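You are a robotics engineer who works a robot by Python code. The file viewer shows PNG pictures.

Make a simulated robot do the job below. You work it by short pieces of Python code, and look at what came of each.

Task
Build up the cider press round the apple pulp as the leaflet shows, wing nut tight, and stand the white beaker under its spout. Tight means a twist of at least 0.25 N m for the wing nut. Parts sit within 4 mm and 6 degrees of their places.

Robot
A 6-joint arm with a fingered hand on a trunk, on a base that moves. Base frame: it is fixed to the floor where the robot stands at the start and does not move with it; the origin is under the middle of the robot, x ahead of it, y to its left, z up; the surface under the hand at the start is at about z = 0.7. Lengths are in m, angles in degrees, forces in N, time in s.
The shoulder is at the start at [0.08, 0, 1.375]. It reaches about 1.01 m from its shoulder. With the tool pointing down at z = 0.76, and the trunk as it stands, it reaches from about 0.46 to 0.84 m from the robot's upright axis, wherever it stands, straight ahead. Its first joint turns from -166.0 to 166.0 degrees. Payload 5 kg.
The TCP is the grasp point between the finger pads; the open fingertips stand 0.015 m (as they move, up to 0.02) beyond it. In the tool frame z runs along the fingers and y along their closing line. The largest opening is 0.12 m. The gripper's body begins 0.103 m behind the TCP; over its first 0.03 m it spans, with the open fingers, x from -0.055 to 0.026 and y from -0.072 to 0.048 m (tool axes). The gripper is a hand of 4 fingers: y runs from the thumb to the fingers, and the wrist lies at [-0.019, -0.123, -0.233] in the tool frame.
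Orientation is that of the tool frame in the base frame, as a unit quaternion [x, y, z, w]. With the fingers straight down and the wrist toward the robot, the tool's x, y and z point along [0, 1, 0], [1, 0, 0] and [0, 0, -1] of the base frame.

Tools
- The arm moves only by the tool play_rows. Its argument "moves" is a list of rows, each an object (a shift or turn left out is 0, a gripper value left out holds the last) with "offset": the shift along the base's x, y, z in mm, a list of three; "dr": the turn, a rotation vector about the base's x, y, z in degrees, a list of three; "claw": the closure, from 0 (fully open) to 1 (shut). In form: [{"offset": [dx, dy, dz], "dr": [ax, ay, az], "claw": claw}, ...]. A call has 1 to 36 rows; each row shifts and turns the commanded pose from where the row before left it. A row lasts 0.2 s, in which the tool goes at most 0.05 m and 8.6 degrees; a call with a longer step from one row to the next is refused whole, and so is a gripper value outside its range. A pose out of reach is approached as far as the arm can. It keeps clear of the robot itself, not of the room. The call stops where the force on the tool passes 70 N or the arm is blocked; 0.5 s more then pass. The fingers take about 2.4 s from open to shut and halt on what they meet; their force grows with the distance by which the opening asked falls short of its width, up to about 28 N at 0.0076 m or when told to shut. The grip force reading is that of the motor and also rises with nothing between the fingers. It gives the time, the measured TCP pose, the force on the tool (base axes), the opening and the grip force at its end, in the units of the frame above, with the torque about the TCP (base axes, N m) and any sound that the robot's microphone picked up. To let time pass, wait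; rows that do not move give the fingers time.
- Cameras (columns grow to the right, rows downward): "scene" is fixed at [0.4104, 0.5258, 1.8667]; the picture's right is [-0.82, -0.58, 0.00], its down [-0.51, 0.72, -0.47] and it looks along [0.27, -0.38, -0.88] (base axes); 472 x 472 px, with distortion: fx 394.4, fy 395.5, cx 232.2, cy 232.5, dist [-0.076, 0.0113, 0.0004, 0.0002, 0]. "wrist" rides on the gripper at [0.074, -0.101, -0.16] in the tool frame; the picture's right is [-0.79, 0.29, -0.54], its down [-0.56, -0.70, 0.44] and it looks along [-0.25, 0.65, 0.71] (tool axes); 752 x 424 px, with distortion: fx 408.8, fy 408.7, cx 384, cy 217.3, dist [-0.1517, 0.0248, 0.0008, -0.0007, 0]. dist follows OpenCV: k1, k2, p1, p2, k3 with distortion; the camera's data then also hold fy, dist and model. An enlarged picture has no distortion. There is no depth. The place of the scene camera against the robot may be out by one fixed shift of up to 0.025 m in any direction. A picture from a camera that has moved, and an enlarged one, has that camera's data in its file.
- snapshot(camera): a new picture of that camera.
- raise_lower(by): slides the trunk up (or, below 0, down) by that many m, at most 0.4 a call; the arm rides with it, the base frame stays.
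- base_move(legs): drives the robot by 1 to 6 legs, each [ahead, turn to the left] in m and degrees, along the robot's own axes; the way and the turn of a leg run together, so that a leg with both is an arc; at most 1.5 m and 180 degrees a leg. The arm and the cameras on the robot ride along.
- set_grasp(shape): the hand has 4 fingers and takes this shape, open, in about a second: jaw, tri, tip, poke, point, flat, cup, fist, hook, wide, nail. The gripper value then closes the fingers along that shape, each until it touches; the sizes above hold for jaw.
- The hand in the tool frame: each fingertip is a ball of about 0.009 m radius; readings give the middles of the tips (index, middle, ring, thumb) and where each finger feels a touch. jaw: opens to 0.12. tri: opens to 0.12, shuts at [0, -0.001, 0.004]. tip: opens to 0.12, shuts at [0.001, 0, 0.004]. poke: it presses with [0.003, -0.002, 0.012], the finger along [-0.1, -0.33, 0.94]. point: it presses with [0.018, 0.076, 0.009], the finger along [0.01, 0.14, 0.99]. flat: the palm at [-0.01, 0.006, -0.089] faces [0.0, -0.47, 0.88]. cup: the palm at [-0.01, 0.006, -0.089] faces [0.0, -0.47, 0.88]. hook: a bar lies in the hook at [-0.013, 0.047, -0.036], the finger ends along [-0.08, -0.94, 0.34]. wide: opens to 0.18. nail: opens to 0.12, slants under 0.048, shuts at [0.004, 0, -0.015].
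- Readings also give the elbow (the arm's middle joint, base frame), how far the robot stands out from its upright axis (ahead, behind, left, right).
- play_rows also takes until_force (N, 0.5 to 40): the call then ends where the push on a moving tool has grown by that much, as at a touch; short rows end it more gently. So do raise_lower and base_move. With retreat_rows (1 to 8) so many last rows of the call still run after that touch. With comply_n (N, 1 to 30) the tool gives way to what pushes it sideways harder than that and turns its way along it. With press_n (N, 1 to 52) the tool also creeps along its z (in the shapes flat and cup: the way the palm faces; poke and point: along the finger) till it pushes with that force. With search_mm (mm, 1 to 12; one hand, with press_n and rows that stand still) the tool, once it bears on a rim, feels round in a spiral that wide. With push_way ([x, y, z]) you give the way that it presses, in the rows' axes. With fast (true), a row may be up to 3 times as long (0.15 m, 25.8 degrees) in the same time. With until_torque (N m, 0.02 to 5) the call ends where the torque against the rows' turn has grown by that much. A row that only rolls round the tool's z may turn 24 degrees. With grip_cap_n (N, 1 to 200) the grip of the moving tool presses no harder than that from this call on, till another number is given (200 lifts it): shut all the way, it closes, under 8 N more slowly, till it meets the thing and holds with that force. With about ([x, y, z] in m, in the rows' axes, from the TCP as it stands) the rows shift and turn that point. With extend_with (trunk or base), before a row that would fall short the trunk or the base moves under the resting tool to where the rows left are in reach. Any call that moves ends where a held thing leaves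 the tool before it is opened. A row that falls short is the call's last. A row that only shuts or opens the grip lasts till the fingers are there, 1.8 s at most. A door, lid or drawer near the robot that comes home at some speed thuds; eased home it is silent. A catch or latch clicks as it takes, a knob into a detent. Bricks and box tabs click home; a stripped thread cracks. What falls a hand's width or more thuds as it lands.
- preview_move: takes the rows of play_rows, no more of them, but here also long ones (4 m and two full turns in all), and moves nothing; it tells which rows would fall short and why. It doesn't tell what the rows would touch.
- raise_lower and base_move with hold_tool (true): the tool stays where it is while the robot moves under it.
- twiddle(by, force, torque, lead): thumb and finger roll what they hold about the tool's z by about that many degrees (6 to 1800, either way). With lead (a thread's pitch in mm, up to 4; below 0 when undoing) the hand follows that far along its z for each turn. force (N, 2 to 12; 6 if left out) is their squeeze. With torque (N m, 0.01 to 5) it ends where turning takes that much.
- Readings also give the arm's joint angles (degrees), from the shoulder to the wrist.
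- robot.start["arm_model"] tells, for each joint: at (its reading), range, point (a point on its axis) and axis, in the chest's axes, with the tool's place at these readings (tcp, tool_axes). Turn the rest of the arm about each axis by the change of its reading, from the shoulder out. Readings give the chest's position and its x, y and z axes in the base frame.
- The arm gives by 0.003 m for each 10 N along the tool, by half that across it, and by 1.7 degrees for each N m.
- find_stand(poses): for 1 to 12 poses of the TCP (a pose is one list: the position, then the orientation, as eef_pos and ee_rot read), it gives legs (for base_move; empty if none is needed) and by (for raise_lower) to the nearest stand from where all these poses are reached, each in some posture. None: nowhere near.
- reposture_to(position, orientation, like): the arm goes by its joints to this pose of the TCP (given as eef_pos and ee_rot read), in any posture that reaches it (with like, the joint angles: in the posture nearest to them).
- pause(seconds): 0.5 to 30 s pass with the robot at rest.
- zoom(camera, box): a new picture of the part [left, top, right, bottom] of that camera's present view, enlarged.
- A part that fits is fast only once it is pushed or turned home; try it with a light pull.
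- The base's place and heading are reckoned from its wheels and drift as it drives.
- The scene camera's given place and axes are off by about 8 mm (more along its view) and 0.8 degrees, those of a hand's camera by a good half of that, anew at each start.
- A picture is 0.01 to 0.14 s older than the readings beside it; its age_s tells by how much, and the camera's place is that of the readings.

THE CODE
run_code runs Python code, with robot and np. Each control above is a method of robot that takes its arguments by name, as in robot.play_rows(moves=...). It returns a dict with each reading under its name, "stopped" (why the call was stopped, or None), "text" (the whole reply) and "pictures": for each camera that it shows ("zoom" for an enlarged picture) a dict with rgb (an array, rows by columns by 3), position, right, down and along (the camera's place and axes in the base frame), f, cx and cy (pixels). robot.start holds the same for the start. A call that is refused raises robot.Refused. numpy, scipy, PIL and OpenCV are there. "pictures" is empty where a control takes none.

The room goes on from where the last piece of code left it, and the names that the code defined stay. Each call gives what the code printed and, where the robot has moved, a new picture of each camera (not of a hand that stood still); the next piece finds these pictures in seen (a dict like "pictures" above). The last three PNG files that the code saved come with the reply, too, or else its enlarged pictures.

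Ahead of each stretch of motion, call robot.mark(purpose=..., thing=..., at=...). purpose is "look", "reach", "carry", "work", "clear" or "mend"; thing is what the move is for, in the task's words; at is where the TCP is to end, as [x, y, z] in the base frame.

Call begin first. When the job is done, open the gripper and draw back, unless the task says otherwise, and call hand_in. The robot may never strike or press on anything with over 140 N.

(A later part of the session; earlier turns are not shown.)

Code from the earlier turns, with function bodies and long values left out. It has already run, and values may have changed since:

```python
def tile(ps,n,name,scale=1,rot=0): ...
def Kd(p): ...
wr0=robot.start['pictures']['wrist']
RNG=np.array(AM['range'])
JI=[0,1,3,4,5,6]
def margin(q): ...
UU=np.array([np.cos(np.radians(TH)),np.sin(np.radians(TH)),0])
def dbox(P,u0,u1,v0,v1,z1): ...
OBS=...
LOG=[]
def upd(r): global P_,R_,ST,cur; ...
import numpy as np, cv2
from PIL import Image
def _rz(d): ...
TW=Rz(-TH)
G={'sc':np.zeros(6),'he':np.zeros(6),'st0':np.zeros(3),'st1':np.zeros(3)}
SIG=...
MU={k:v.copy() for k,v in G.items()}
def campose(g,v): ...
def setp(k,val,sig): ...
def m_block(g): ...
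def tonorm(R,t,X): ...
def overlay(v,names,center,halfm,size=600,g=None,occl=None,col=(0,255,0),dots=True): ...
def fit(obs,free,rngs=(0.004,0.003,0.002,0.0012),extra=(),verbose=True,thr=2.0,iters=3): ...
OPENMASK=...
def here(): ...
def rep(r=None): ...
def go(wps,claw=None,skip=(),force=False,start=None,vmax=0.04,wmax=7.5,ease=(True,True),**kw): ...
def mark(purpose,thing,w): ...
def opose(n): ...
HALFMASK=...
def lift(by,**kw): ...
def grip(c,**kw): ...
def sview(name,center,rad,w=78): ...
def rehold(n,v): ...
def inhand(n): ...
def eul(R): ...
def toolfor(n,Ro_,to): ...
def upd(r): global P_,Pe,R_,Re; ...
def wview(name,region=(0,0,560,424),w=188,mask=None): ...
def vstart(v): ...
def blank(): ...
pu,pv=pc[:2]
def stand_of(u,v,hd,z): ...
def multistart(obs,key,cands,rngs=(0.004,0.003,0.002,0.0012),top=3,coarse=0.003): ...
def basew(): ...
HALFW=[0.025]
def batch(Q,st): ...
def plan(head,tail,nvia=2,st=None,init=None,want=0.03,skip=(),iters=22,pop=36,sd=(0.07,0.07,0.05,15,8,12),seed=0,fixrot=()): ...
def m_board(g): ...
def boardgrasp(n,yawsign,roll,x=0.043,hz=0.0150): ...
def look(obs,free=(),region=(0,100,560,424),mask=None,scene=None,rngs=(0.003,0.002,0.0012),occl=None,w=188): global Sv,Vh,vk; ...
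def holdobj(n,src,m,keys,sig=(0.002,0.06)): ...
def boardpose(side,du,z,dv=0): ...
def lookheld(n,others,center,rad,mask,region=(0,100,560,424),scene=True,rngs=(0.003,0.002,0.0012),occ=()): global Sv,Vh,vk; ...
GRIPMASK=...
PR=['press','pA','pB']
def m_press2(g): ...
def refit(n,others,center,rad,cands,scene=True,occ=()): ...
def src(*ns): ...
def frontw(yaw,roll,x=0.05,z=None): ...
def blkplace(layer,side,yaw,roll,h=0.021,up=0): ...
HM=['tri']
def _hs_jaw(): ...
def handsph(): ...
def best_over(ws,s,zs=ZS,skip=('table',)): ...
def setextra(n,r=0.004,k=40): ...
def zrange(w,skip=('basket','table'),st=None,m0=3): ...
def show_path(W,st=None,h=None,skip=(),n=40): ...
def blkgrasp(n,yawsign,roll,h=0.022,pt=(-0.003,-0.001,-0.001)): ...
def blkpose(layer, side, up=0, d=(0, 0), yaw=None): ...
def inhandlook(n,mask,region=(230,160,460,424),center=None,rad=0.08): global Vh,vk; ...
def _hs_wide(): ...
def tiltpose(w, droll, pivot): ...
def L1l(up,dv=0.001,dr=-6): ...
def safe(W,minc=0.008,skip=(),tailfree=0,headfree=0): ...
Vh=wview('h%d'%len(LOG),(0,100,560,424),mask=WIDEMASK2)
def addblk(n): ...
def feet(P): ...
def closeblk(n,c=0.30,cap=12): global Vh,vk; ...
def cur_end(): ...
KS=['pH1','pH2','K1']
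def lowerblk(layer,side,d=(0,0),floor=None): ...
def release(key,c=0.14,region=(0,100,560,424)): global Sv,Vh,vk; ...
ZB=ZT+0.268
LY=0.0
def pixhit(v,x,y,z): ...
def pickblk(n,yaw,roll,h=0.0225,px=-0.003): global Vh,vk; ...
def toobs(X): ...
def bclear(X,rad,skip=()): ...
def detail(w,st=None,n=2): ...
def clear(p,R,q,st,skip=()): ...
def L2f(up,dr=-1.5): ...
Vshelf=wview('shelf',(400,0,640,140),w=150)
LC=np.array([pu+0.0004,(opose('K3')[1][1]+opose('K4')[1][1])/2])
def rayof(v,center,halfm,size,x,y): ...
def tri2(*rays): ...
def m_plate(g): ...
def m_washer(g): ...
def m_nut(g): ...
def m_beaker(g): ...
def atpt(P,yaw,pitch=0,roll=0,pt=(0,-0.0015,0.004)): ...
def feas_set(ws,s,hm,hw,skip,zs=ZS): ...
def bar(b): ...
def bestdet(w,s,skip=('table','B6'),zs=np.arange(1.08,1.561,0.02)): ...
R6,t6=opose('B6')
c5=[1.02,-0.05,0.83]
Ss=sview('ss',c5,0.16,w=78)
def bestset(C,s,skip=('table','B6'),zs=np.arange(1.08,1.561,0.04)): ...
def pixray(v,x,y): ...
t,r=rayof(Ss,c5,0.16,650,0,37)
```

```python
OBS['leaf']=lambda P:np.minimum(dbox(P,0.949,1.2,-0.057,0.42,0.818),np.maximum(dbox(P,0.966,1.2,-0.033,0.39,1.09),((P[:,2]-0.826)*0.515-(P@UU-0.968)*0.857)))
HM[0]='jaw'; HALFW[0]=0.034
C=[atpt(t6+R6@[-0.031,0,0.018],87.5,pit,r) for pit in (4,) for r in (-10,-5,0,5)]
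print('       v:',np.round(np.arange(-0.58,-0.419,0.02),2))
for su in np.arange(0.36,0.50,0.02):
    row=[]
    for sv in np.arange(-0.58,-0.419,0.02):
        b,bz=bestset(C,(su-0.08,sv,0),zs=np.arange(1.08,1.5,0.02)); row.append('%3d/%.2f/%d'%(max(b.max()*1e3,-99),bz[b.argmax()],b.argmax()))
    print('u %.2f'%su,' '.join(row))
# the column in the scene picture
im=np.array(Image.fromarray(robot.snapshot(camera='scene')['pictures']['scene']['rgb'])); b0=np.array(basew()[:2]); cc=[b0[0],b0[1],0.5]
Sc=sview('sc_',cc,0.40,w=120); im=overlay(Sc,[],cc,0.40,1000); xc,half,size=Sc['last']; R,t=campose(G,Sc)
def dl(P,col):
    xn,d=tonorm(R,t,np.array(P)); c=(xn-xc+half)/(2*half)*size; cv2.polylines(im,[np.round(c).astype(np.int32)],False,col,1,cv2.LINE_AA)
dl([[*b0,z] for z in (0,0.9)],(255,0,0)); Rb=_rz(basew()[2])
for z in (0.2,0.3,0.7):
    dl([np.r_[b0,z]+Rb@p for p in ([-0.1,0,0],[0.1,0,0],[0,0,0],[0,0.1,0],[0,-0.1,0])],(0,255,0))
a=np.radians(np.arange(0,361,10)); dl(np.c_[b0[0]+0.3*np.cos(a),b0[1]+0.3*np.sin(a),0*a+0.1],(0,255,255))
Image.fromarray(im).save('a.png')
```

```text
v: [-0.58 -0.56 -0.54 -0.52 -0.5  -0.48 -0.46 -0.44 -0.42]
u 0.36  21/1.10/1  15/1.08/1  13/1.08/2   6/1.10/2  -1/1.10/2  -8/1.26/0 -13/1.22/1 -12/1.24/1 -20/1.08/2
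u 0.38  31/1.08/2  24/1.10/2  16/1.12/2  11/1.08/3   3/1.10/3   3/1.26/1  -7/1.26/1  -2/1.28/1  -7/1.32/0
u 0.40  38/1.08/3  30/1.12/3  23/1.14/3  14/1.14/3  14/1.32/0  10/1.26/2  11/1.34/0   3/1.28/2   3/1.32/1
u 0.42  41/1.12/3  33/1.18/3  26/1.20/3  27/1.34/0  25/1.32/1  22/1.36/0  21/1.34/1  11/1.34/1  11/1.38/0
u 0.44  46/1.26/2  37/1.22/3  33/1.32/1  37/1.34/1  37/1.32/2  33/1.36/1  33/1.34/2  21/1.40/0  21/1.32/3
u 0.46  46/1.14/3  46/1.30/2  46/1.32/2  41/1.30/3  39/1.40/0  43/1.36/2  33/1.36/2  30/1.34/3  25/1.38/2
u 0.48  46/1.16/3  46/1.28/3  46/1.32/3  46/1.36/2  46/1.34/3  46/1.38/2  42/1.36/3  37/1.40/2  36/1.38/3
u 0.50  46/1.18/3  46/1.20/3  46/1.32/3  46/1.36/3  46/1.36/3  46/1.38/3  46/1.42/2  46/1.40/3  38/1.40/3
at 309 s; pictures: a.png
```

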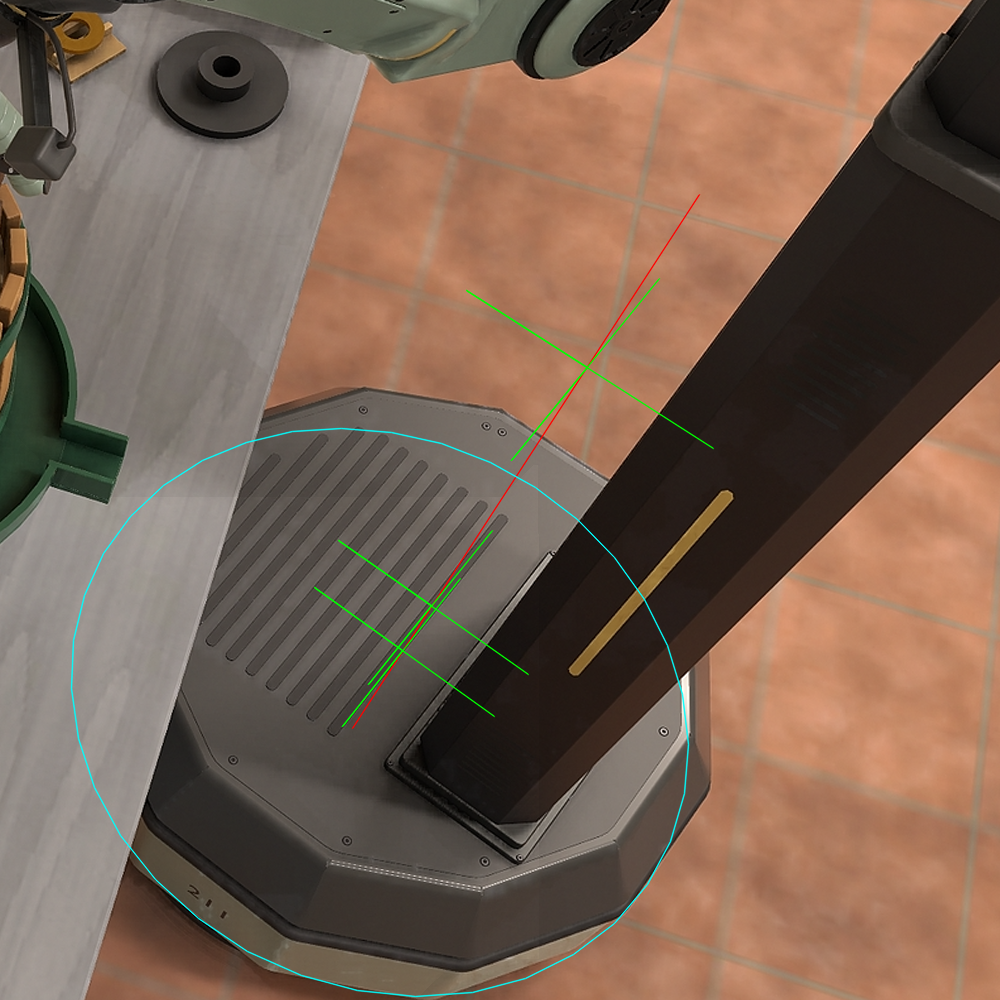

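```python
s4=(0.413,-0.448,9.4); HM[0]='jaw'; HALFW[0]=0.028
for pit in (0,4):
  for r in (-5,0,5):
    w=atpt(t6+R6@[-0.031,0,0.018],87.5,pit,r); print(pit,r,bestdet(w,s4))
    for up in (0,0.03):
        w=atpt([pu-0.031,pv+0.031,1.0186+0.018+up],90,pit,r); st=stand_of(*s4,1.555); q=batch([w],st)[0][0]; print('     ',up,np.round(q),round(margin(q),1),detail(w,st,3))
```

```text
0 -5 (25.2, 1.44, [(25.2, 'leaf', 1), (32.0, 'K3', -14), (34.2, 'K5', -13)])
      0 [-25. -14.   0. 131.  27. -91. -50.] 2.7 [(3.5, 'K4', 3), (5.1, 'K5', 12), (11.3, 'spindle', 19)]
      0.03 [-25. -12.   0. 135.  27. -96. -47.] 3.7 [(11.3, 'spindle', 19), (17.3, 'K5', 19), (33.5, 'K4', 3)]
0 0 (25.4, 1.42, [(25.4, 'leaf', 1), (37.8, 'K5', -14), (38.3, 'K3', -14)])
      0 [-23. -11.   0. 129.  31. -95. -49.] 5.3 [(4.2, 'K4', 7), (5.2, 'K5', 12), (10.0, 'spindle', 12)]
      0.03 [ -23.   -9.    0.  133.   31. -100.  -46.] 6.0 [(10.0, 'spindle', 12), (17.3, 'K5', 19), (34.2, 'K4', 7)]
0 5 (25.5, 1.38, [(25.5, 'leaf', 1), (30.4, 'K3', -15), (39.2, 'K5', -14)])
      0 [-21.  -9.   0. 127.  34. -99. -47.] 7.7 [(3.0, 'K4', 7), (5.3, 'K5', 12), (6.1, 'spindle', 13)]
      0.03 [ -21.   -7.    0.  130.   35. -104.  -44.] 8.7 [(8.1, 'spindle', 12), (17.3, 'K5', 19), (33.0, 'K4', 7)]
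4 -5 (28.4, 1.44, [(28.4, 'leaf', 1), (38.0, 'K3', -14), (43.7, 'K5', -13)])
      0 [-22. -16.   0. 131.  32. -88. -53.] 0.9 [(2.6, 'K5', 12), (3.5, 'K4', 19), (11.3, 'spindle', 19)]
      0.03 [-22. -14.   0. 135.  32. -93. -50.] 2.7 [(11.3, 'spindle', 19), (16.1, 'K5', 19), (33.5, 'K4', 19)]
4 0 (28.7, 1.4, [(28.7, 'leaf', 1), (31.0, 'K3', -14), (36.0, 'upR', -15)])
      0 [-20. -13.   0. 129.  35. -93. -52.] 3.5 [(2.7, 'K5', 12), (3.5, 'K4', 19), (10.1, 'spindle', 12)]
      0.03 [-20. -11.   0. 133.  35. -97. -48.] 5.4 [(10.1, 'spindle', 12), (16.1, 'K5', 19), (33.5, 'K4', 19)]
4 5 (28.9, 1.38, [(28.9, 'leaf', 1), (36.8, 'K3', -15), (40.5, 'upR', -15)])
      0 [-18. -10.   0. 126.  38. -97. -50.] 6.1 [(2.8, 'K5', 12), (3.5, 'K4', 19), (7.4, 'spindle', 13)]
      0.03 [ -18.   -9.    0.  130.   39. -101.  -46.] 7.8 [(8.1, 'spindle', 12), (16.1, 'K5', 19), (33.5, 'K4', 19)]
at 309 s; pictures: none, as the robot has not moved
```

```python
def ride(w,s0,s1):
    d=s1[2]-s0[2]; p=_rz(d)@(w[:3]-[s0[0],s0[1],0])+[s1[0],s1[1],0]; return np.r_[p,w[3]+d,w[4],w[5]]
s3=tuple(float(a) for a in basew()); print(s3)
gB=atpt(t6+R6@[-0.031,0,0.018],87.5,0,0)
wtop=gB+[-0.01,-0.03,0.30,0,0,0]; wold=ride(wtop,s4,s3); print(wtop,wold)
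HM[0]='jaw'; HALFW[0]=0.069
for s in [s3,(s3[0],s3[1],-5),(s3[0],s3[1],9.4),(0.35,-0.458,9.4),s4]:
    w=ride(wold,s3,s); st=stand_of(*s,ST[3]); print(np.round(w,3),detail(w,st,2),np.round(batch([w],st)[0][0]))
HM[0]='wide'; HALFW[0]=0.087; h=here()
W=plan([h,h+[0,-0.004,0.030,0,0,0]],[wold],nvia=1,init=[[0.80,-0.36,1.07,20,0,-4]],want=0.035,iters=15,fixrot=(4,)); show_path(W)
```

```text
(0.285, -0.468, -20.6)
[ 1.0211 -0.1746  1.0224 87.5     0.      0.    ] [ 0.9483 -0.5352  1.0224 57.5     0.      0.    ]
[ 0.948 -0.535  1.022 57.5    0.     0.   ] [(151.7, 'wall', 9), (258.0, 'upR', -17)] [  -5.   29.    0.   84.   36. -100.  -63.]
[ 0.942 -0.354  1.022 73.1    0.     0.   ] [(133.1, 'basket', 3), (137.7, 'K5', 1)] [  -5.   29.    0.   84.   36. -100.  -63.]
[ 0.893 -0.195  1.022 87.5    0.     0.   ] [(64.0, 'K5', 13), (70.0, 'basket', 3)] [  -5.   29.    0.   84.   36. -100.  -63.]
[ 0.958 -0.185  1.022 87.5    0.     0.   ] [(75.2, 'leaf', 11), (110.8, 'K5', -17)] [  -5.   29.    0.   84.   36. -100.  -63.]
[ 1.021 -0.175  1.022 87.5    0.     0.   ] [(60.1, 'leaf', 2), (84.9, 'wall', -9)] [  -5.   29.    0.   84.   36. -100.  -63.]
cost 19.5 over 0.000 margin 5.9 q6max -99 clear mm [  6  16  22  26  44  69  88 103 118 132 147 162 178 182 172 164 156 148] K5
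[[ 0.824 -0.324  1.089 22.936  0.    -7.629]]
clear [  6  14  21  24  35  56  76  92 106 119 132 145 159 172 186 177 169 162 155 148] K5 min 6 margin 5.8 elb [ 85. 128.] q6 [-109.  -99.] over 0.0
at 309 s; pictures: none, as the robot has not moved
```

```python
W=[h+[0,-0.004,0.030,0,0,0],[0.805,-0.32,1.08,18,0,-7],wold]
safe(W,0.012,headfree=6)
mark('reach','block',gB)
go(W,force=True)
upd(robot.set_grasp(shape='jaw')); HM[0]='jaw'; HALFW[0]=0.069
upd(robot.base_move(legs=[[0,30],[0.13,0]])); rep()
setp('st4',G['st3'].copy(),[.012,.012,.025]); STAND=4; print(basew(),here())
Vh=wview('h%d'%len(LOG),(0,0,480,424),mask=OPENMASK)
Image.fromarray(overlay(Vh,PR+KS+['B6','NU'],[0.88,-0.1,0.8],0.3,1000)).save('a.png')
```

```text
clear [  6  15  20  21  33  55  71  86 100 115 129 143 158 172 187 185 175 166 157 149] K5 min 6 margin 6.0 elb [ 85. 129.] q6 [-109.  -98.] over 0.0
rows 13 joint margin 6.2 min elbow 85 max dq 9 clear (0.007, 'K5', 0)  [] qend [  -5.   29.    0.   85.   36. -100.  -63.]
t 312.2 stop None W [ 0.9484 -0.5362  1.0226] [57.5  0.   0.2] F [ 0.3  0.  -0.1] T [-0.01  0.    0.02] w 0.1559 gf 0.1 trunk 1.489 q [-4.7, 29.5, 0.0, 84.2, 35.9, -99.5, -62.7]
   > joints allow a turn about the tool's z of: [150.0, -40.0]
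   err [ 0.1 -1.   0.2] [-0.03  0.03  0.18]
t 316.5 stop None W [ 1.0188 -0.1729  1.0228] [87.6  0.  -0.1] F [-1.4  1.5  0.8] T [-0.02 -0.   -0.02] w 0.1131 gf 0.1 trunk 1.489 q [-4.7, 29.4, 0.0, 84.4, 35.8, -99.4, -62.7]
(np.float64(0.41), np.float64(-0.448), 9.6) [ 1.0188 -0.1729  1.0228 87.6037  0.0136 -0.1068]
at 318 s; pictures: scene, wrist, a.png
```

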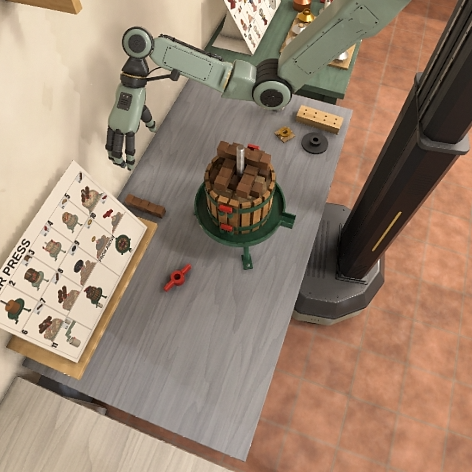

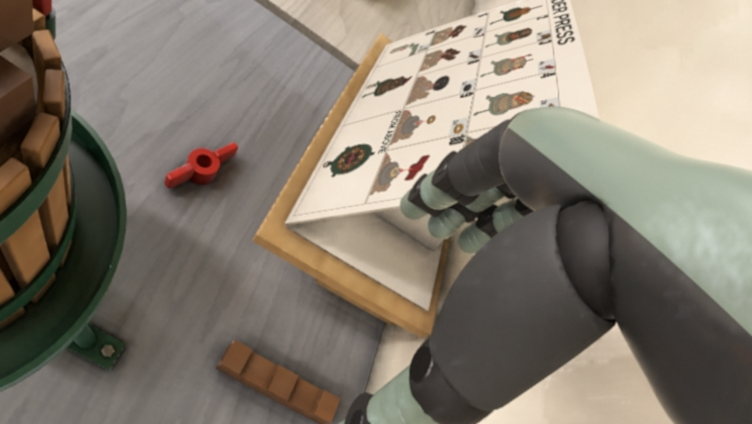

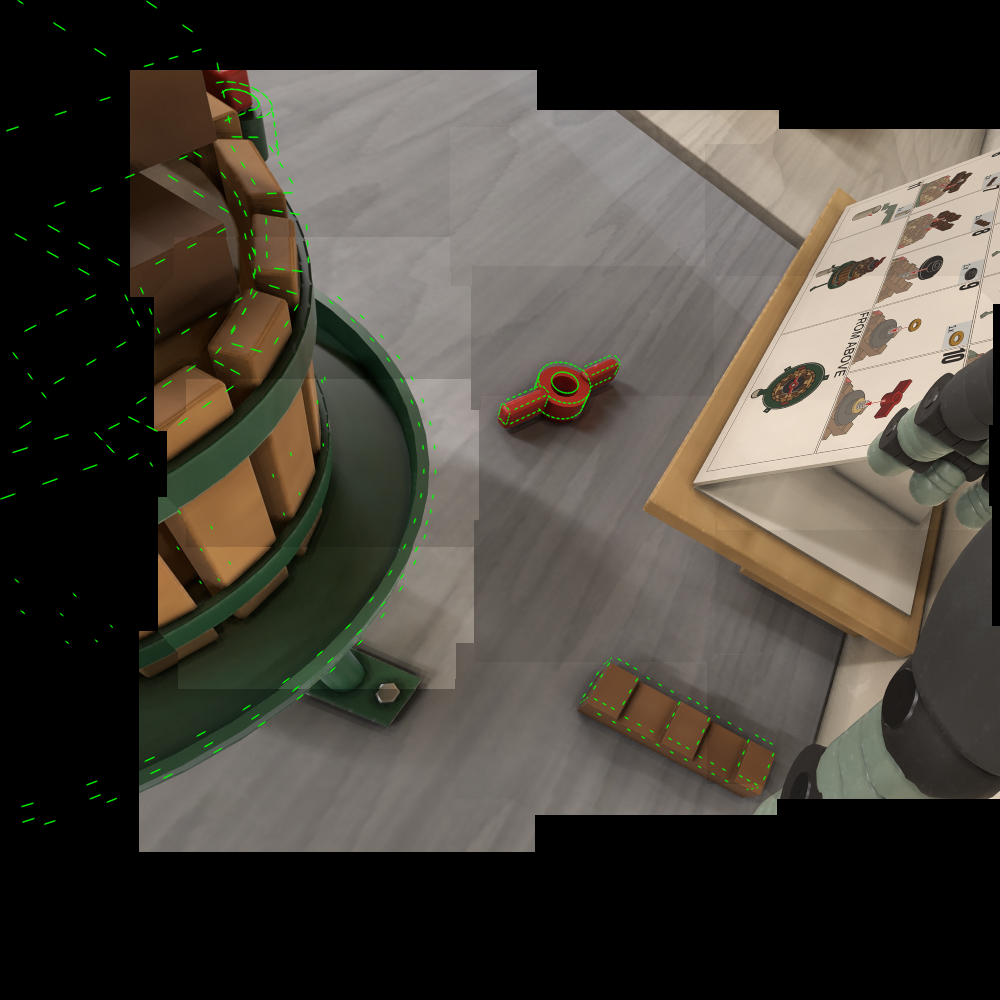

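```python
def relocalize(names,key,span=0.008):
    hd=np.array(here()[:2]); cs=[]
    for a in np.arange(-span,span+1e-9,0.004):
        for b in np.arange(-span,span+1e-9,0.004):
            for c in (-0.008,0,0.008): cs.append([a+c*hd[1],b-c*hd[0],c])
    multistart([(Vh,k,PR+KS+list(names)) for k in names],key,cs); print(basew(),here())
relocalize(['B6','NU','press','pA'],'st4')
Image.fromarray(overlay(Vh,PR+KS+['B6','NU'],[0.88,-0.1,0.8],0.22,900)).save('a.png')
HALFW[0]=0.034
for z in (1.40,1.42,1.44):
    st=ST[:3]+(z,); print(z,np.round(batch([gB],st)[0][0]),[detail(gB+[0,0,d,0,0,0],st,3) for d in (0,0.05)])
```

```text
start [0.    0.004 0.   ] -> [-0.0056  0.0087  0.0128] 176.9
  start [-0.003  0.004 -0.008] -> [-0.0058  0.0088  0.0122] 185.4
  start [-0.003  0.008 -0.008] -> [-0.0058  0.0088  0.0123] 183.7
(np.float64(0.41), np.float64(-0.446), 9.8) [ 1.0182 -0.1682  1.0228 87.8508  0.0136 -0.1068]
1.4 [ -7.  35.   0.  39.  39. -66. -85.] [[(8.4, 'table', 3), (8.5, 'B6', 19), (22.8, 'leaf', 1)], [(21.8, 'K3', -14), (22.8, 'leaf', 1), (29.0, 'upR', -15)]]
1.42 [ -7.  38.   0.  28.  41. -60. -90.] [[(8.4, 'table', 3), (8.5, 'B6', 19), (22.8, 'leaf', 1)], [(22.8, 'leaf', 1), (30.3, 'K3', -14), (33.4, 'B6', 19)]]
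1.44 [ -7.  44.   0.  14.  45. -54. -97.] [[(8.4, 'table', 3), (8.5, 'B6', 19), (22.8, 'leaf', 1)], [(22.8, 'leaf', 1), (33.4, 'B6', 19), (42.7, 'K5', -13)]]
at 318 s; pictures: a.png
```

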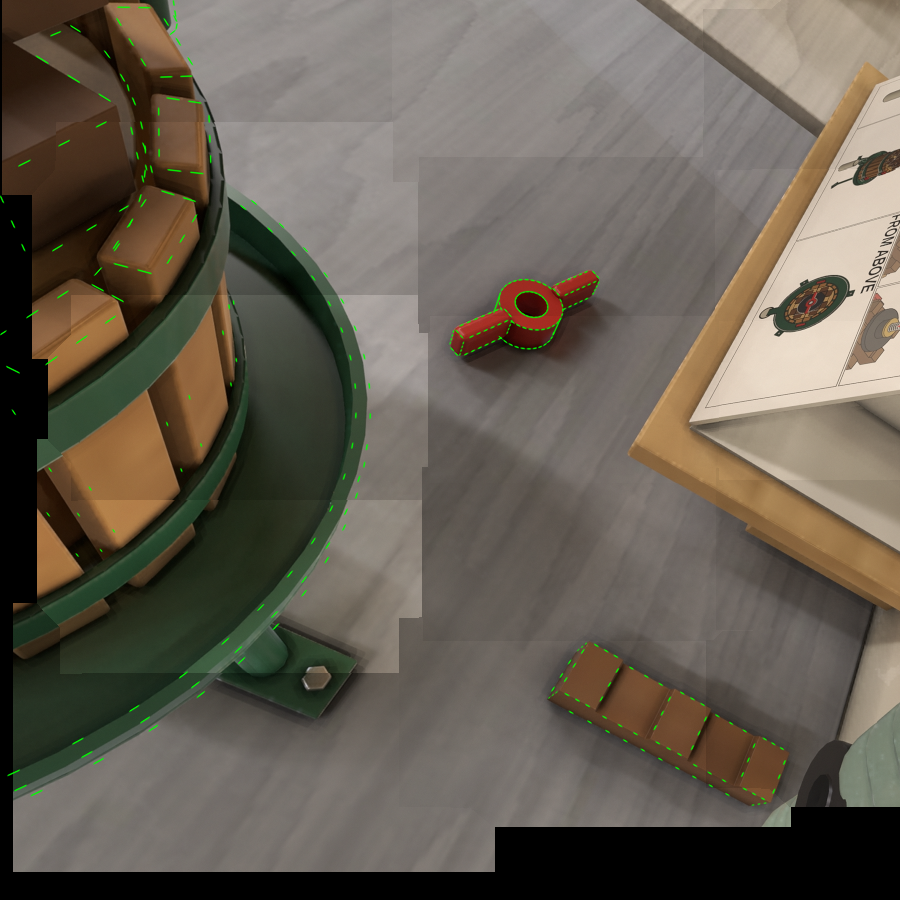

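```python
vk='v_'+Vh['name']; SIG[vk]=np.r_[[0.001]*3,[0.003]*3]; oc=PR+KS+['B6','NU']
fit([(Vh,k,oc) for k in ['B6','NU','press','pA','K3']],[vk,'st4'],rngs=(0.004,0.003,0.002,0.0012),verbose=2); blank()
dz=ST[3]-1.42; pre=gB+[0,-0.002,0.035+dz,0,0,0]; HALFW[0]=0.045
W=[gB+[-0.005,-0.016,0.20,0,0,0],pre]
safe(W,0.015)
for z in (1.47,1.45,1.42): st=ST[:3]+(z,); print(detail(pre+[0,0,z-ST[3],0,0,0],st,3))
```

```text
h126/B6:66/67,0.10 h126/NU:133/140,0.17 h126/press:45/119,0.24 h126/pA:72/253,0.21 h126/K3:3/52,0.16
   v_h126 [ 0.      0.     -0.0009 -0.0006  0.0065  0.    ] +- [1.  1.  0.3 0.6 0.7 3. ]
   st4 [-0.0027  0.0091  0.0133] +- [1.1 1.2 3. ]
clear [66 66 64 64 63 63 62 61 60 59 58 57 56 55 53 52 50 47 41 37] leaf min 35 margin 15.6 elb [46. 84.] q6 [-99. -69.] over 0.0
[(29.0, 'leaf', 2), (53.7, 'K5', -13), (62.6, 'K3', -14)]
[(22.2, 'leaf', 1), (45.7, 'K5', -13), (48.0, 'K3', -14)]
[(20.2, 'leaf', 1), (28.2, 'B6', 7), (30.1, 'K3', -14)]
at 320 s; pictures: scene, wrist, z.png
```

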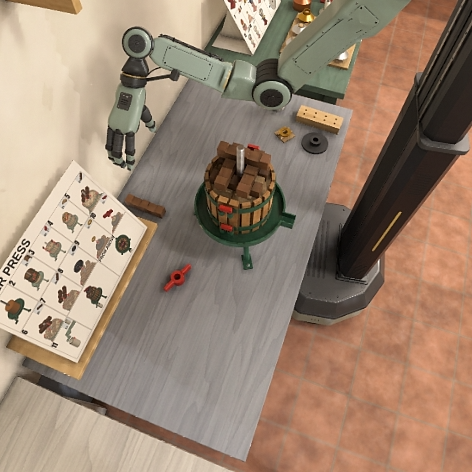

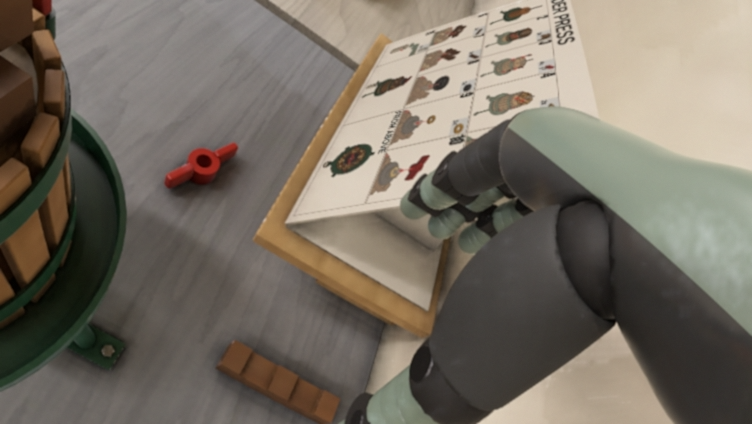

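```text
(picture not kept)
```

```python
go(W,claw=0.58,force=True,vmax=0.03); HALFW[0]=0.034
lift(-dz)
look(['B6'],region=(150,120,520,424),mask=HALFMASK,w=150)
q,ov,X,rad,_,_=batch([here()],ST); Xw=toobs(X[0])@TW.T
Sa=sview('sa',[0.80,-0.30,1.02],0.17,w=80); im=overlay(Sa,KS,[0.80,-0.30,1.02],0.17,800)
tile([overlay(Vh,['B6'],t6+[0,0,0.02],0.09,800),im],2,'a.png')
```

```text
rows 9 joint margin 16.9 min elbow 46 max dq 7 clear (0.035, 'leaf', 8)  [] qend [ -6.  32.   0.  46.  37. -69. -82.]
t 324.1 stop None W [ 1.0327 -0.1463  0.8241] [87.3 -0.1  0.2] F [-0.4  0.3  0.9] T [ 0.   -0.03 -0.03] w 0.0508 gf 0.1 trunk 1.489 q [-6.5, 32.1, 0.0, 46.1, 37.4, -69.4, -81.7]
   > joints allow a turn about the tool's z of: [150.0, -10.0]
   err [ 1.6  0.3 -2.1] [-0.16 -0.1   0.19]
t 325.5 stop None W [ 1.0322 -0.1464  0.7569] [87.3 -0.   0.1] F [ 0.4 -0.5  0.2] T [ 0.03 -0.02 -0.03] w 0.0513 gf 0.1 trunk 1.421 q [-6.5, 32.1, 0.0, 46.4, 37.4, -69.5, -81.6]
h128/B6:23/35,0.05
   v_h128 [-0.0002 -0.0004 -0.0004 -0.0003  0.0002  0.    ] +- [0.7 0.6 0.9 1.9 1.9 1.9]
at 325 s; pictures: scene, wrist, a.png
```

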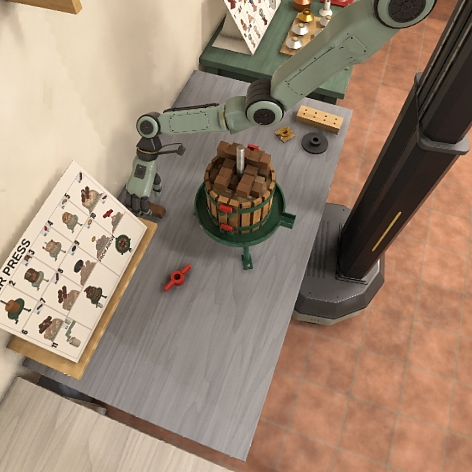

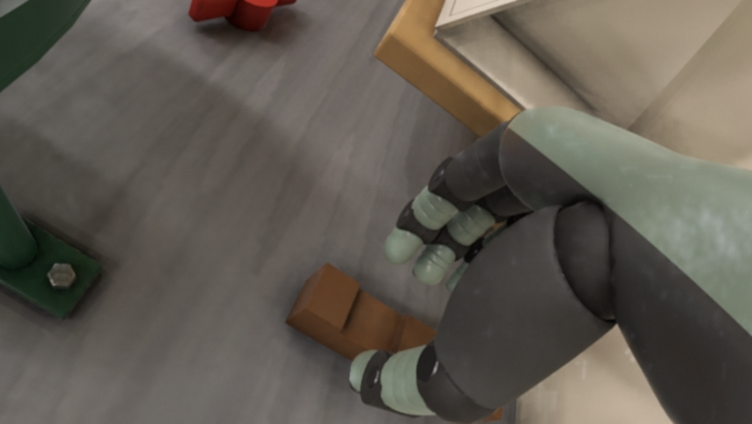

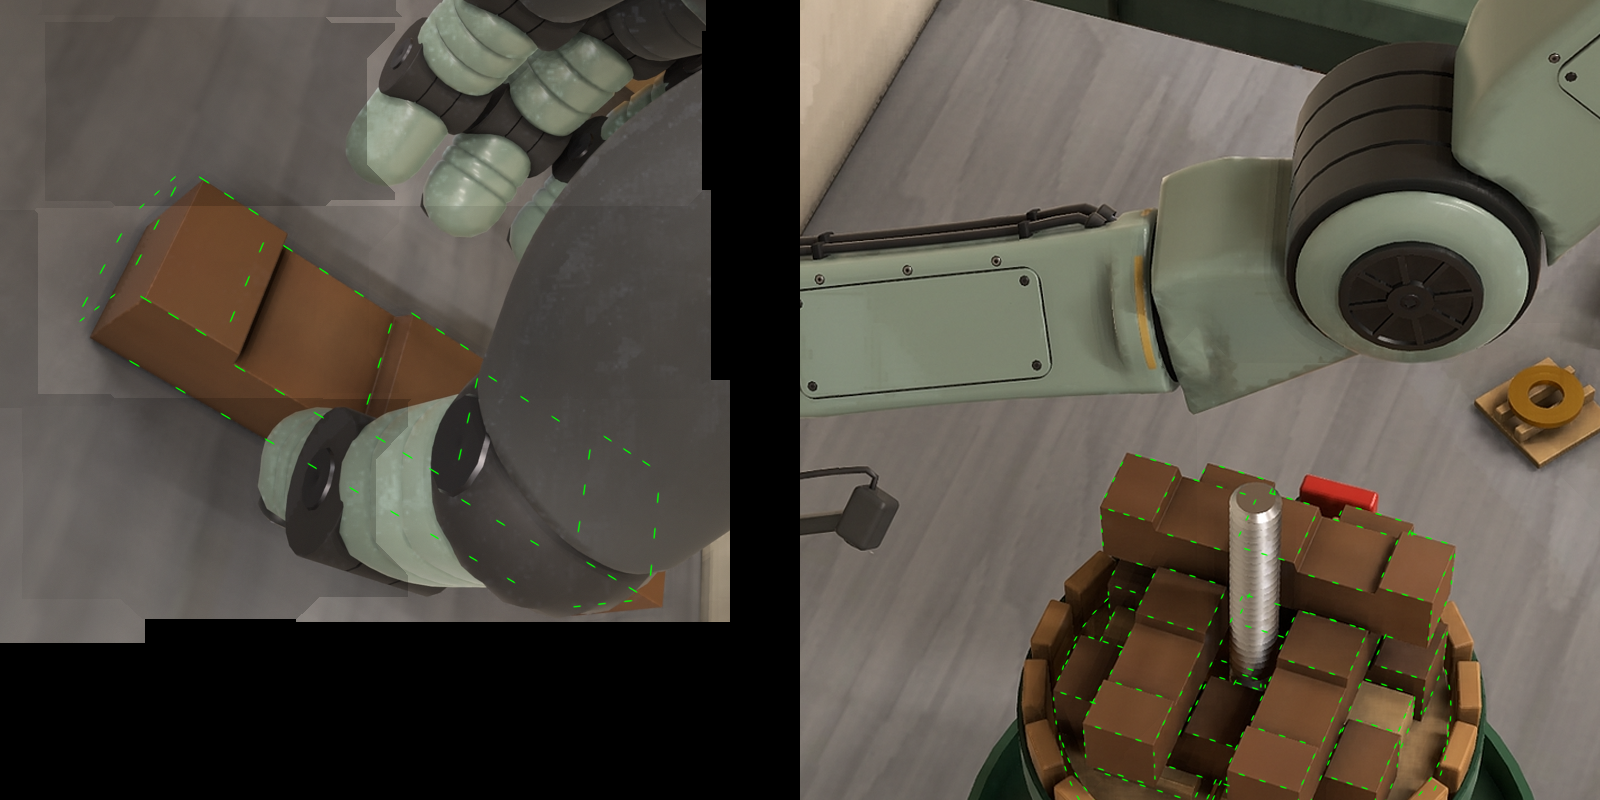

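```python
SIG[vk]=np.r_[[0.004]*2,0.0012,[0.002]*3]; G[vk][:]=0
multistart([(Vh,'B6',['B6'])],vk,[[a,0,0,0,0,0] for a in np.arange(-0.008,0.0081,0.001)],rngs=(0.002,0.0012),coarse=0.0012)
print(vstart(Vh)-here())
Image.fromarray(overlay(Vh,['B6'],t6+[0,0,0.02],0.09,800)).save('a.png')
print(cur['text'])
```

```text
start [-0.005  0.     0.     0.     0.     0.   ] -> [-0.0047 -0.0004 -0.0002 -0.0001  0.0002  0.0001] 26.0
  start [-0.006  0.     0.     0.     0.     0.   ] -> [-0.0047 -0.0004 -0.0002 -0.0001  0.0002  0.0001] 26.0
  start [-0.004  0.     0.     0.     0.     0.   ] -> [-0.0047 -0.0004 -0.0002 -0.0001  0.0002  0.0001] 26.0
[-0.0048 -0.0004 -0.0002  0.0082 -0.0037  0.0103]
t: 325.5
eef_pos: [1.0413, 0.1135, 0.7566]
ee_rot: [-0.101, 0.995, 0.0, 0.0]
ft_force: [0.5, -0.4, 0.2]
wrist_torque: [0.03, -0.01, -0.03]
grip_width: 0.0513
grasp_force: 0.1
shape: jaw
fingertips: [[0.0085, 0.0341, 0.0052], [-0.0139, 0.0346, 0.0051], [-0.0351, 0.0357, 0.0006], [0.0002, -0.0361, 0.0031]]
joint angles: [-6.5, 32.1, 0.0, 46.4, 37.4, -69.5, -81.6]
elbow: [0.8068, -0.1684, 1.0958]
trunk travel left (down, up): [-0.699, 0.141]
robot x, y, heading: [0.5179, -0.3308, 23.8]
stands out: [0.721, 0.296, 0.338, 0.338]
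chest position: [0.5184, -0.3278, 1.4207]
chest axes: [[0.9127, 0.4087, 0.0001], [-0.4087, 0.9127, 0.0], [-0.0001, 0.0, 1.0]]
at 325 s; pictures: a.png
```

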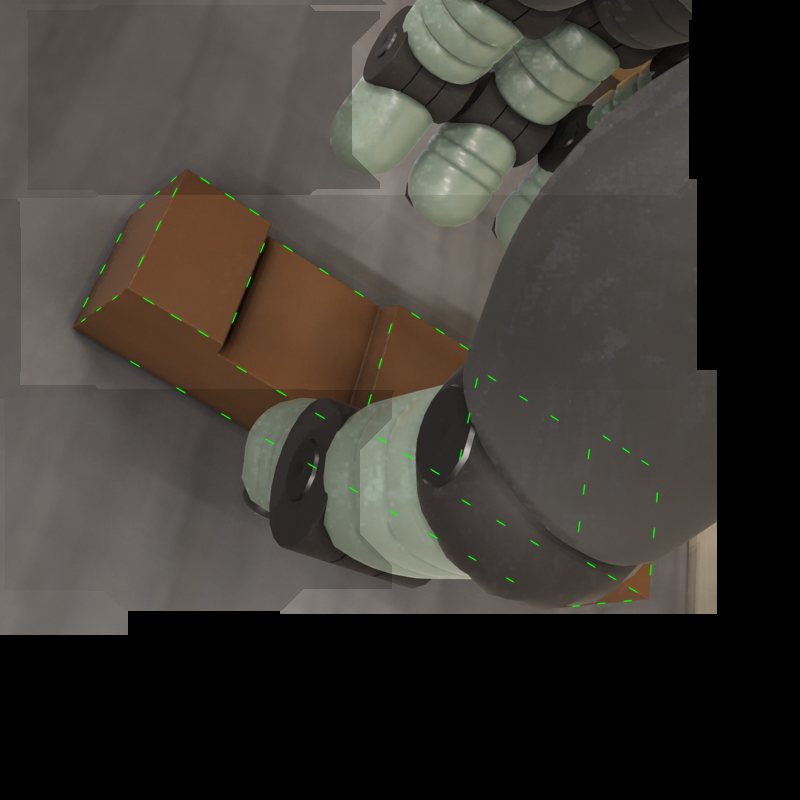

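```python
G['st4'][:2]+=G[vk][:2]; G[vk][:2]=0; MU['st4']=G['st4'].copy(); OBS.pop('B6')
gB=atpt(t6+R6@[-0.031,0,0.0178],87.5,0,0,pt=(0,-0.0005,0.0045))
go([gB],start=vstart(Vh),vmax=0.02,skip=('table',))
look(['B6'],region=(150,120,520,424),mask=HALFMASK,w=150); e=vstart(Vh)-gB; print('err',np.round(e[:3]*1e3,1),np.round(e[3:],2))
Image.fromarray(overlay(Vh,['B6'],t6+[-0.02,0,0.02],0.07,800)).save('a.png')
```

```text
rows 4 joint margin 27.7 min elbow 30 max dq 6 clear (0.024, 'leaf', 3)  [] qend [ -7.  38.   0.  30.  41. -61. -90.]
t 326.8 stop None W [ 1.0308 -0.1462  0.7228] [87.4 -0.1  0.2] F [-0.1 -0.3  0. ] T [ 0.01 -0.   -0.02] w 0.0513 gf 0.1 trunk 1.421 q [-6.5, 37.4, 0.0, 30.3, 40.5, -61.2, -89.1]
   > joints allow a turn about the tool's z of: [140.0, 0.0]
   err [-0.2 -0.7  0.1] [-0.13 -0.05  0.17]
h129/B6:33/37,0.04
   v_h129 [ 0.0006  0.0002  0.0002  0.0001 -0.0003 -0.0002] +- [0.5 0.6 0.8 1.9 1.9 1.9]
err [ 0.4 -0.5  0.3] [-0.14 -0.04  0.16]
at 327 s; pictures: scene, wrist, a.png
```

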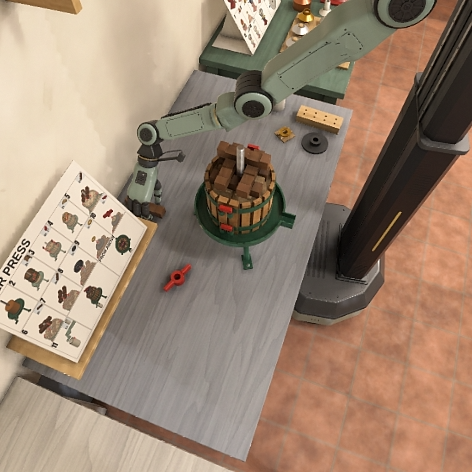

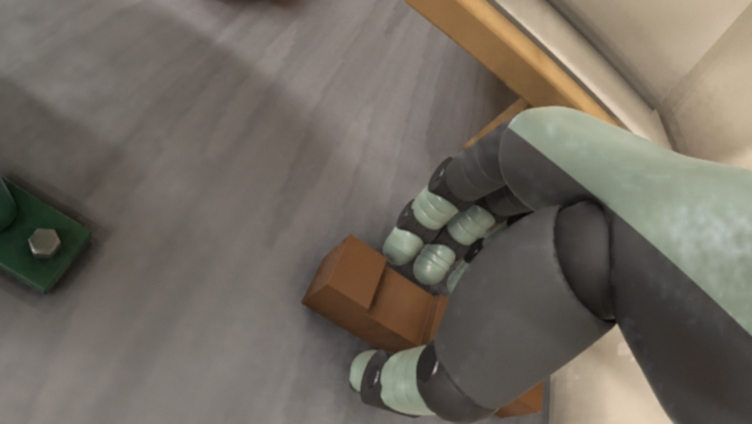

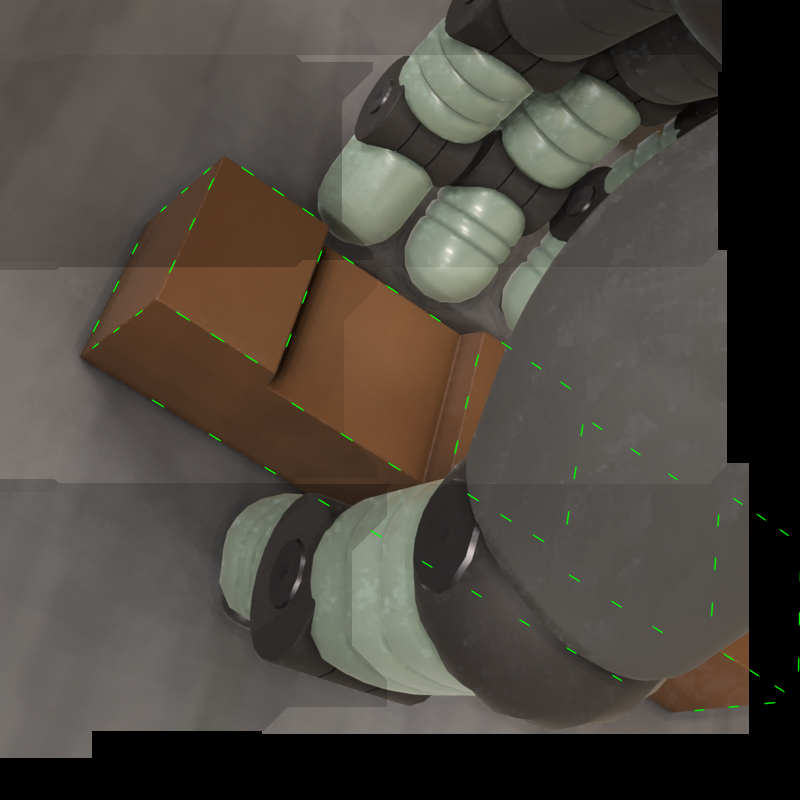

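```python
grip(0.84,grip_cap_n=18); print(cur['fingertips']); holdobj('hK','B6',m_block,['blk']); vprev=vk
Vh=wview('h%d'%len(LOG),(250,180,560,424),w=150,mask=GRIPMASK); rehold('hK',Vh); vk='v_'+Vh['name']; G[vk]=G[vprev].copy()
fit([(Vh,'hK',['hK'])],['hK'],rngs=(0.003,0.002,0.0012))
Rin,tin=inhand('hK'); print(np.round((np.array(cur['fingertips'])-tin)@Rin,4)); R,t=opose('hK'); print(eul(R),t)
Image.fromarray(overlay(Vh,['hK'],t6+[-0.02,0,0.02],0.07,800)).save('a.png')
```

```text
t 328.1 stop None W [ 1.0311 -0.146   0.7228] [87.4 -0.   0.2] F [-0.3  0.8  0.5] T [0.05 0.02 0.05] w 0.0273 gf 17.9 trunk 1.421 q [-6.5, 37.5, 0.0, 30.2, 40.6, -61.2, -89.1]
   > mean force: [-0.15, -0.01, -0.37]
   > touch: [[0.0084, 0.0153, 0.0047], [-0.0142, 0.014, 0.0034], [-0.0344, 0.0127, -0.0004], [0.0007, -0.0149, 0.0027]]
   > joints allow a turn about the tool's z of: [140.0, 0.0]
[[0.0088, 0.0221, 0.0053], [-0.0136, 0.0217, 0.0044], [-0.0358, 0.0204, 0.0002], [0.0009, -0.0223, 0.003]]
in hand [-0.0304 -0.0002  0.0226]
h130/hK:32/34,0.05
   hK [ 0.0002  0.0003 -0.0009  0.0097  0.0016  0.0531] +- [ 0.4  0.7  1.  18.8  9.2  6.8]
[[-0.04    0.0217  0.0167]
 [-0.0176  0.0224  0.0176]
 [ 0.0046  0.0222  0.0218]
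 [-0.0299 -0.0223  0.0186]]
[-5.52  0.08 -0.56] [ 1.0616 -0.1489  0.7012]
at 328 s; pictures: scene, wrist, a.png
```

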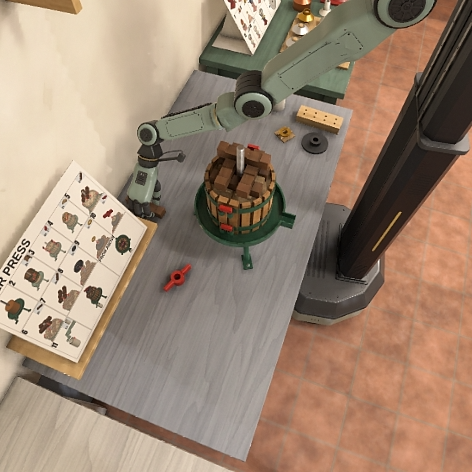

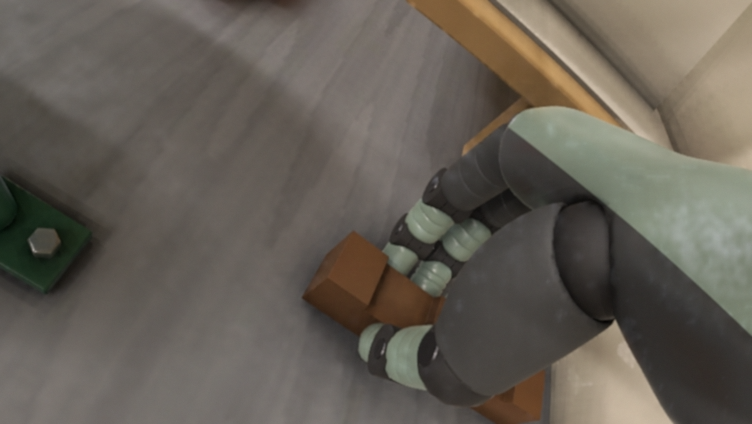

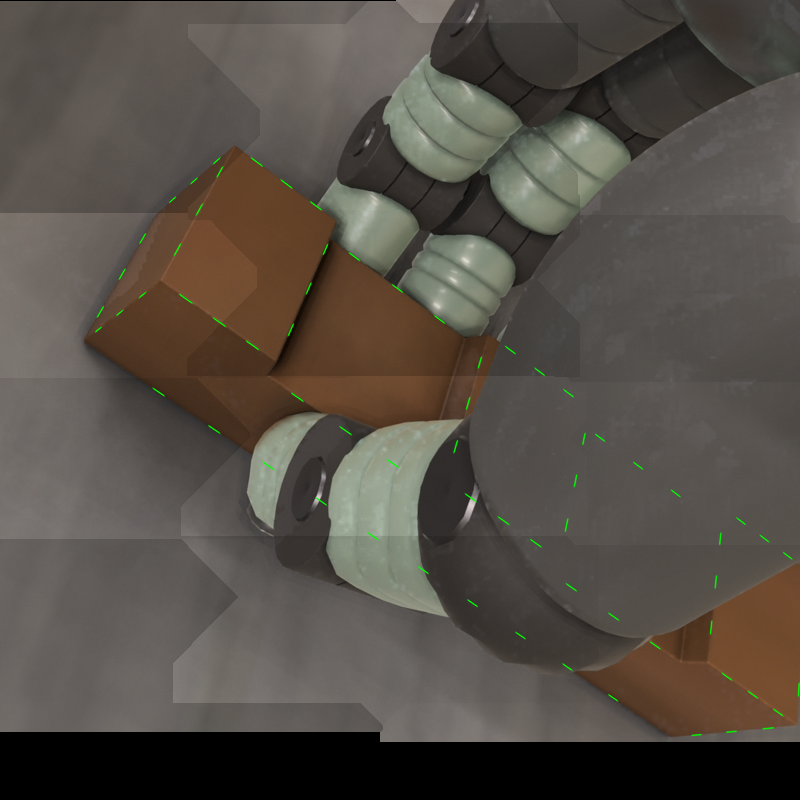

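```python
def blkpose(layer,side,up=0,d=(0,0),yaw=None):
    z=ZB+[0,0.025,0.0498][layer-1]; o=[0,side*0.030] if layer!=2 else [side*0.030,0]
    base=(0 if layer!=2 else 90); want=base if yaw is None else yaw; best=None
    for a in (base,base+180):
        w=toolfor('hK',_rz(a+LY),np.r_[LC,0]+_rz(LY)@[o[0]+d[0],o[1]+d[1],z+up]); e=abs((w[3]-want+180)%360-180)
        if best is None or e<best[0]: best=(e,w)
    return best[1]
mark('carry','block',blkpose(3,1,0,yaw=90))
lift(1.556-ST[3])
inhandlook('hK',GRIPMASK,region=(250,180,560,424))
HALFW[0]=0.022; setextra('hK',0.0,30); h=here()
wA=blkpose(3,1,0.02,(0,0.004),yaw=90); print(wA,detail(wA,n=4))
W=plan([h],[wA+[0.008,0.022,0.012,0,0,0],wA],nvia=2,init=[[0.96,-0.14,1.02,90,0,0],[0.80,-0.10,1.085,90,0,0]],want=0.03,iters=25,fixrot=(4,5)); show_path(W)
```

```text
t 330.3 stop None W [ 1.0317 -0.1454  0.8572] [87.4 -0.   0.2] F [ 0.2 -0.7 -0.8] T [-0.03  0.02  0.03] w 0.0267 gf 17.7 trunk 1.555 q [-6.5, 37.6, 0.0, 29.8, 40.6, -61.0, -89.2]
   > touch: [[0.0083, 0.0146, 0.0038], [-0.0135, 0.0144, 0.0035], [-0.0354, 0.0128, 0.0], [0.0012, -0.0152, 0.0036]]
h131/hK:30/34,0.05
   hK [ 0.0001  0.     -0.0008  0.0065  0.0165  0.0552] +- [ 0.4  0.7  1.  19.7  8.9  8.4]
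hK [-5.64  0.99 -0.44] [ 1.0614 -0.1488  0.8348]
[ 0.708  -0.1622  1.0601 92.998   0.3404 -0.7827] [(8.6, 'spindle', 12), (15.5, 'K3', 29), (15.8, 'K4', 25), (19.4, 'K5', 19)]
cost 20.3 over 0.000 margin 6.9 q6max -61 clear mm [47 46 39 34 36 52 67 65 53 49 33 33 44 52 56 48 24 10] spindle
[[ 0.907 -0.105  1.012 88.702  0.     0.   ]
 [ 0.745 -0.092  1.098 91.231  0.     0.   ]]
clear [47 46 40 36 32 45 55 66 63 53 49 34 32 40 49 54 56 42 20 10] spindle min 9 margin 6.9 elb [ 31. 131.] q6 [-102.  -61.] over 0.0
at 330 s; pictures: scene, wrist, a.png
```

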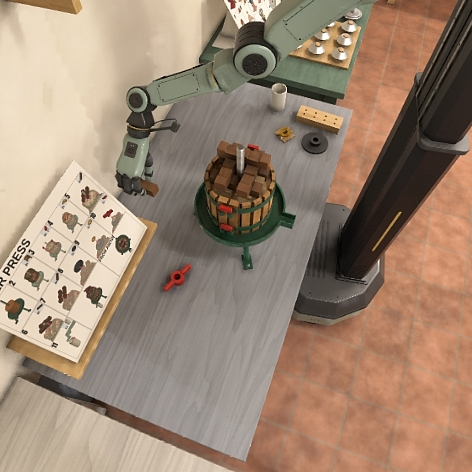

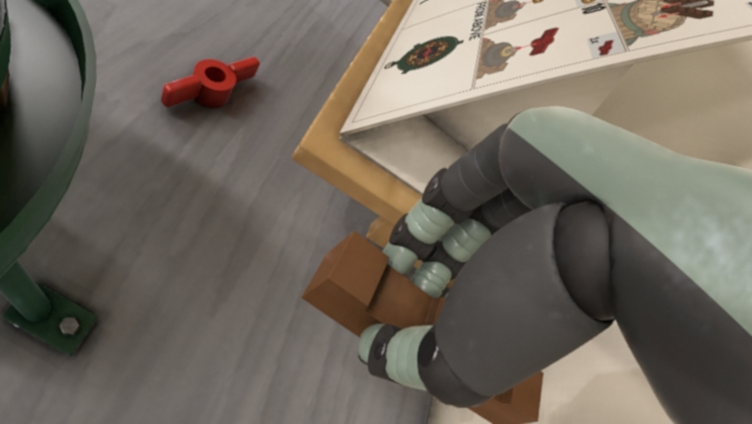

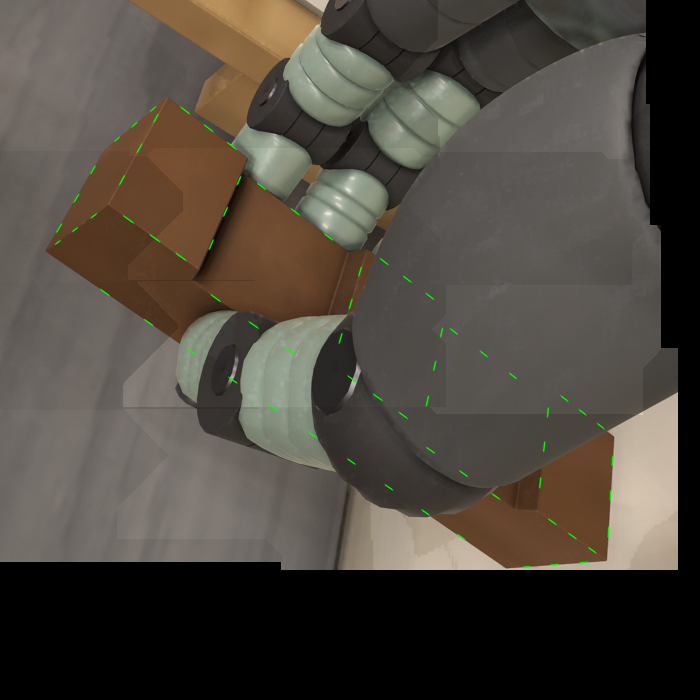

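```python
wA=blkpose(3,1,0.024,(-0.003,0.012),yaw=90)
W=[[0.975,-0.13,0.945,88,0,0],[0.885,-0.105,1.04,89,0,0],[0.76,-0.10,1.093,91,0,0],wA+[0.002,0.02,0.012,0,0,0],wA]
safe(W,0.012)
go(W,force=True,vmax=0.035)
Vh=wview('h%d'%len(LOG),(0,0,620,424),mask=GRIPMASK); OBS_=None
relocalize(['press','pA','pB','K4','K1'],'st4',span=0.004)
lookheld('hK',PR+KS,[pu,pv+0.02,1.02],0.11,GRIPMASK,region=(0,0,620,424)); print(cur['fingertips'])
```

```text
clear [47 50 46 43 41 43 59 72 67 59 56 46 34 36 43 48 48 39 29 19] spindle min 14 margin 7.4 elb [ 31. 132.] q6 [-102.  -61.] over 0.0
rows 16 joint margin 7.4 min elbow 39 max dq 12 clear (0.014, 'spindle', 15)  [] qend [-23.  -9.   0. 132.  32. -99. -48.]
t 333.9 stop None W [ 0.7049 -0.1544  1.0639] [93.   0.4 -0.9] F [ 1.2  0.5 -1.1] T [0.01 0.04 0.  ] w 0.0268 gf 17.5 trunk 1.555 q [-23.4, -9.2, 0.0, 131.6, 31.6, -99.0, -48.3]
   > touch: [[0.0085, 0.015, 0.004], [-0.0139, 0.0138, 0.0045], [-0.0355, 0.013, 0.0012], [-0.0006, -0.0146, 0.0031]]
   > joints allow a turn about the tool's z of: [110.0, -30.0]
   err [-0.  -0.3 -0.2] [ 0.    0.06 -0.14]
  start [0. 0. 0.] -> [-0.0079  0.0083  0.0119] 125.3
  start [-0.001 -0.002  0.008] -> [-0.0079  0.0083  0.0125] 125.5
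  start [0.    0.004 0.   ] -> [-0.0082  0.0083 -0.0097] 94.4
(np.float64(0.413), np.float64(-0.446), 9.8) [ 0.7045 -0.1548  1.0639 92.9518  0.4    -0.926 ]
h132/hK:29/32,0.04 h132/press:74/107,0.21 h132/pB:45/173,0.19 h132/pH2:33/50,0.24 h132/K1:23/26,0.14 h132/K2:7/20,0.11 h132/K4:15/34,0.15 h132/K5:12/67,0.25 s/hK:47/70,0.15
   v_h132 [-0.0003 -0.      0.0004 -0.0002 -0.0005 -0.0005] +- [0.3 0.3 0.3 1.  1.1 1.3]
   hK [-0.0003  0.     -0.0007  0.0024  0.0232  0.0462] +- [ 0.2  0.3  0.4 16.   4.6  3.6]
hK ypr [-0.03  0.22  0.28] rel mm [ -2.6  42.4 341.8]
[[0.008, 0.0205, 0.0041], [-0.0136, 0.0217, 0.0044], [-0.0353, 0.0201, 0.0006], [0.0006, -0.0219, 0.0025]]
at 334 s; pictures: scene, wrist, a.png
```

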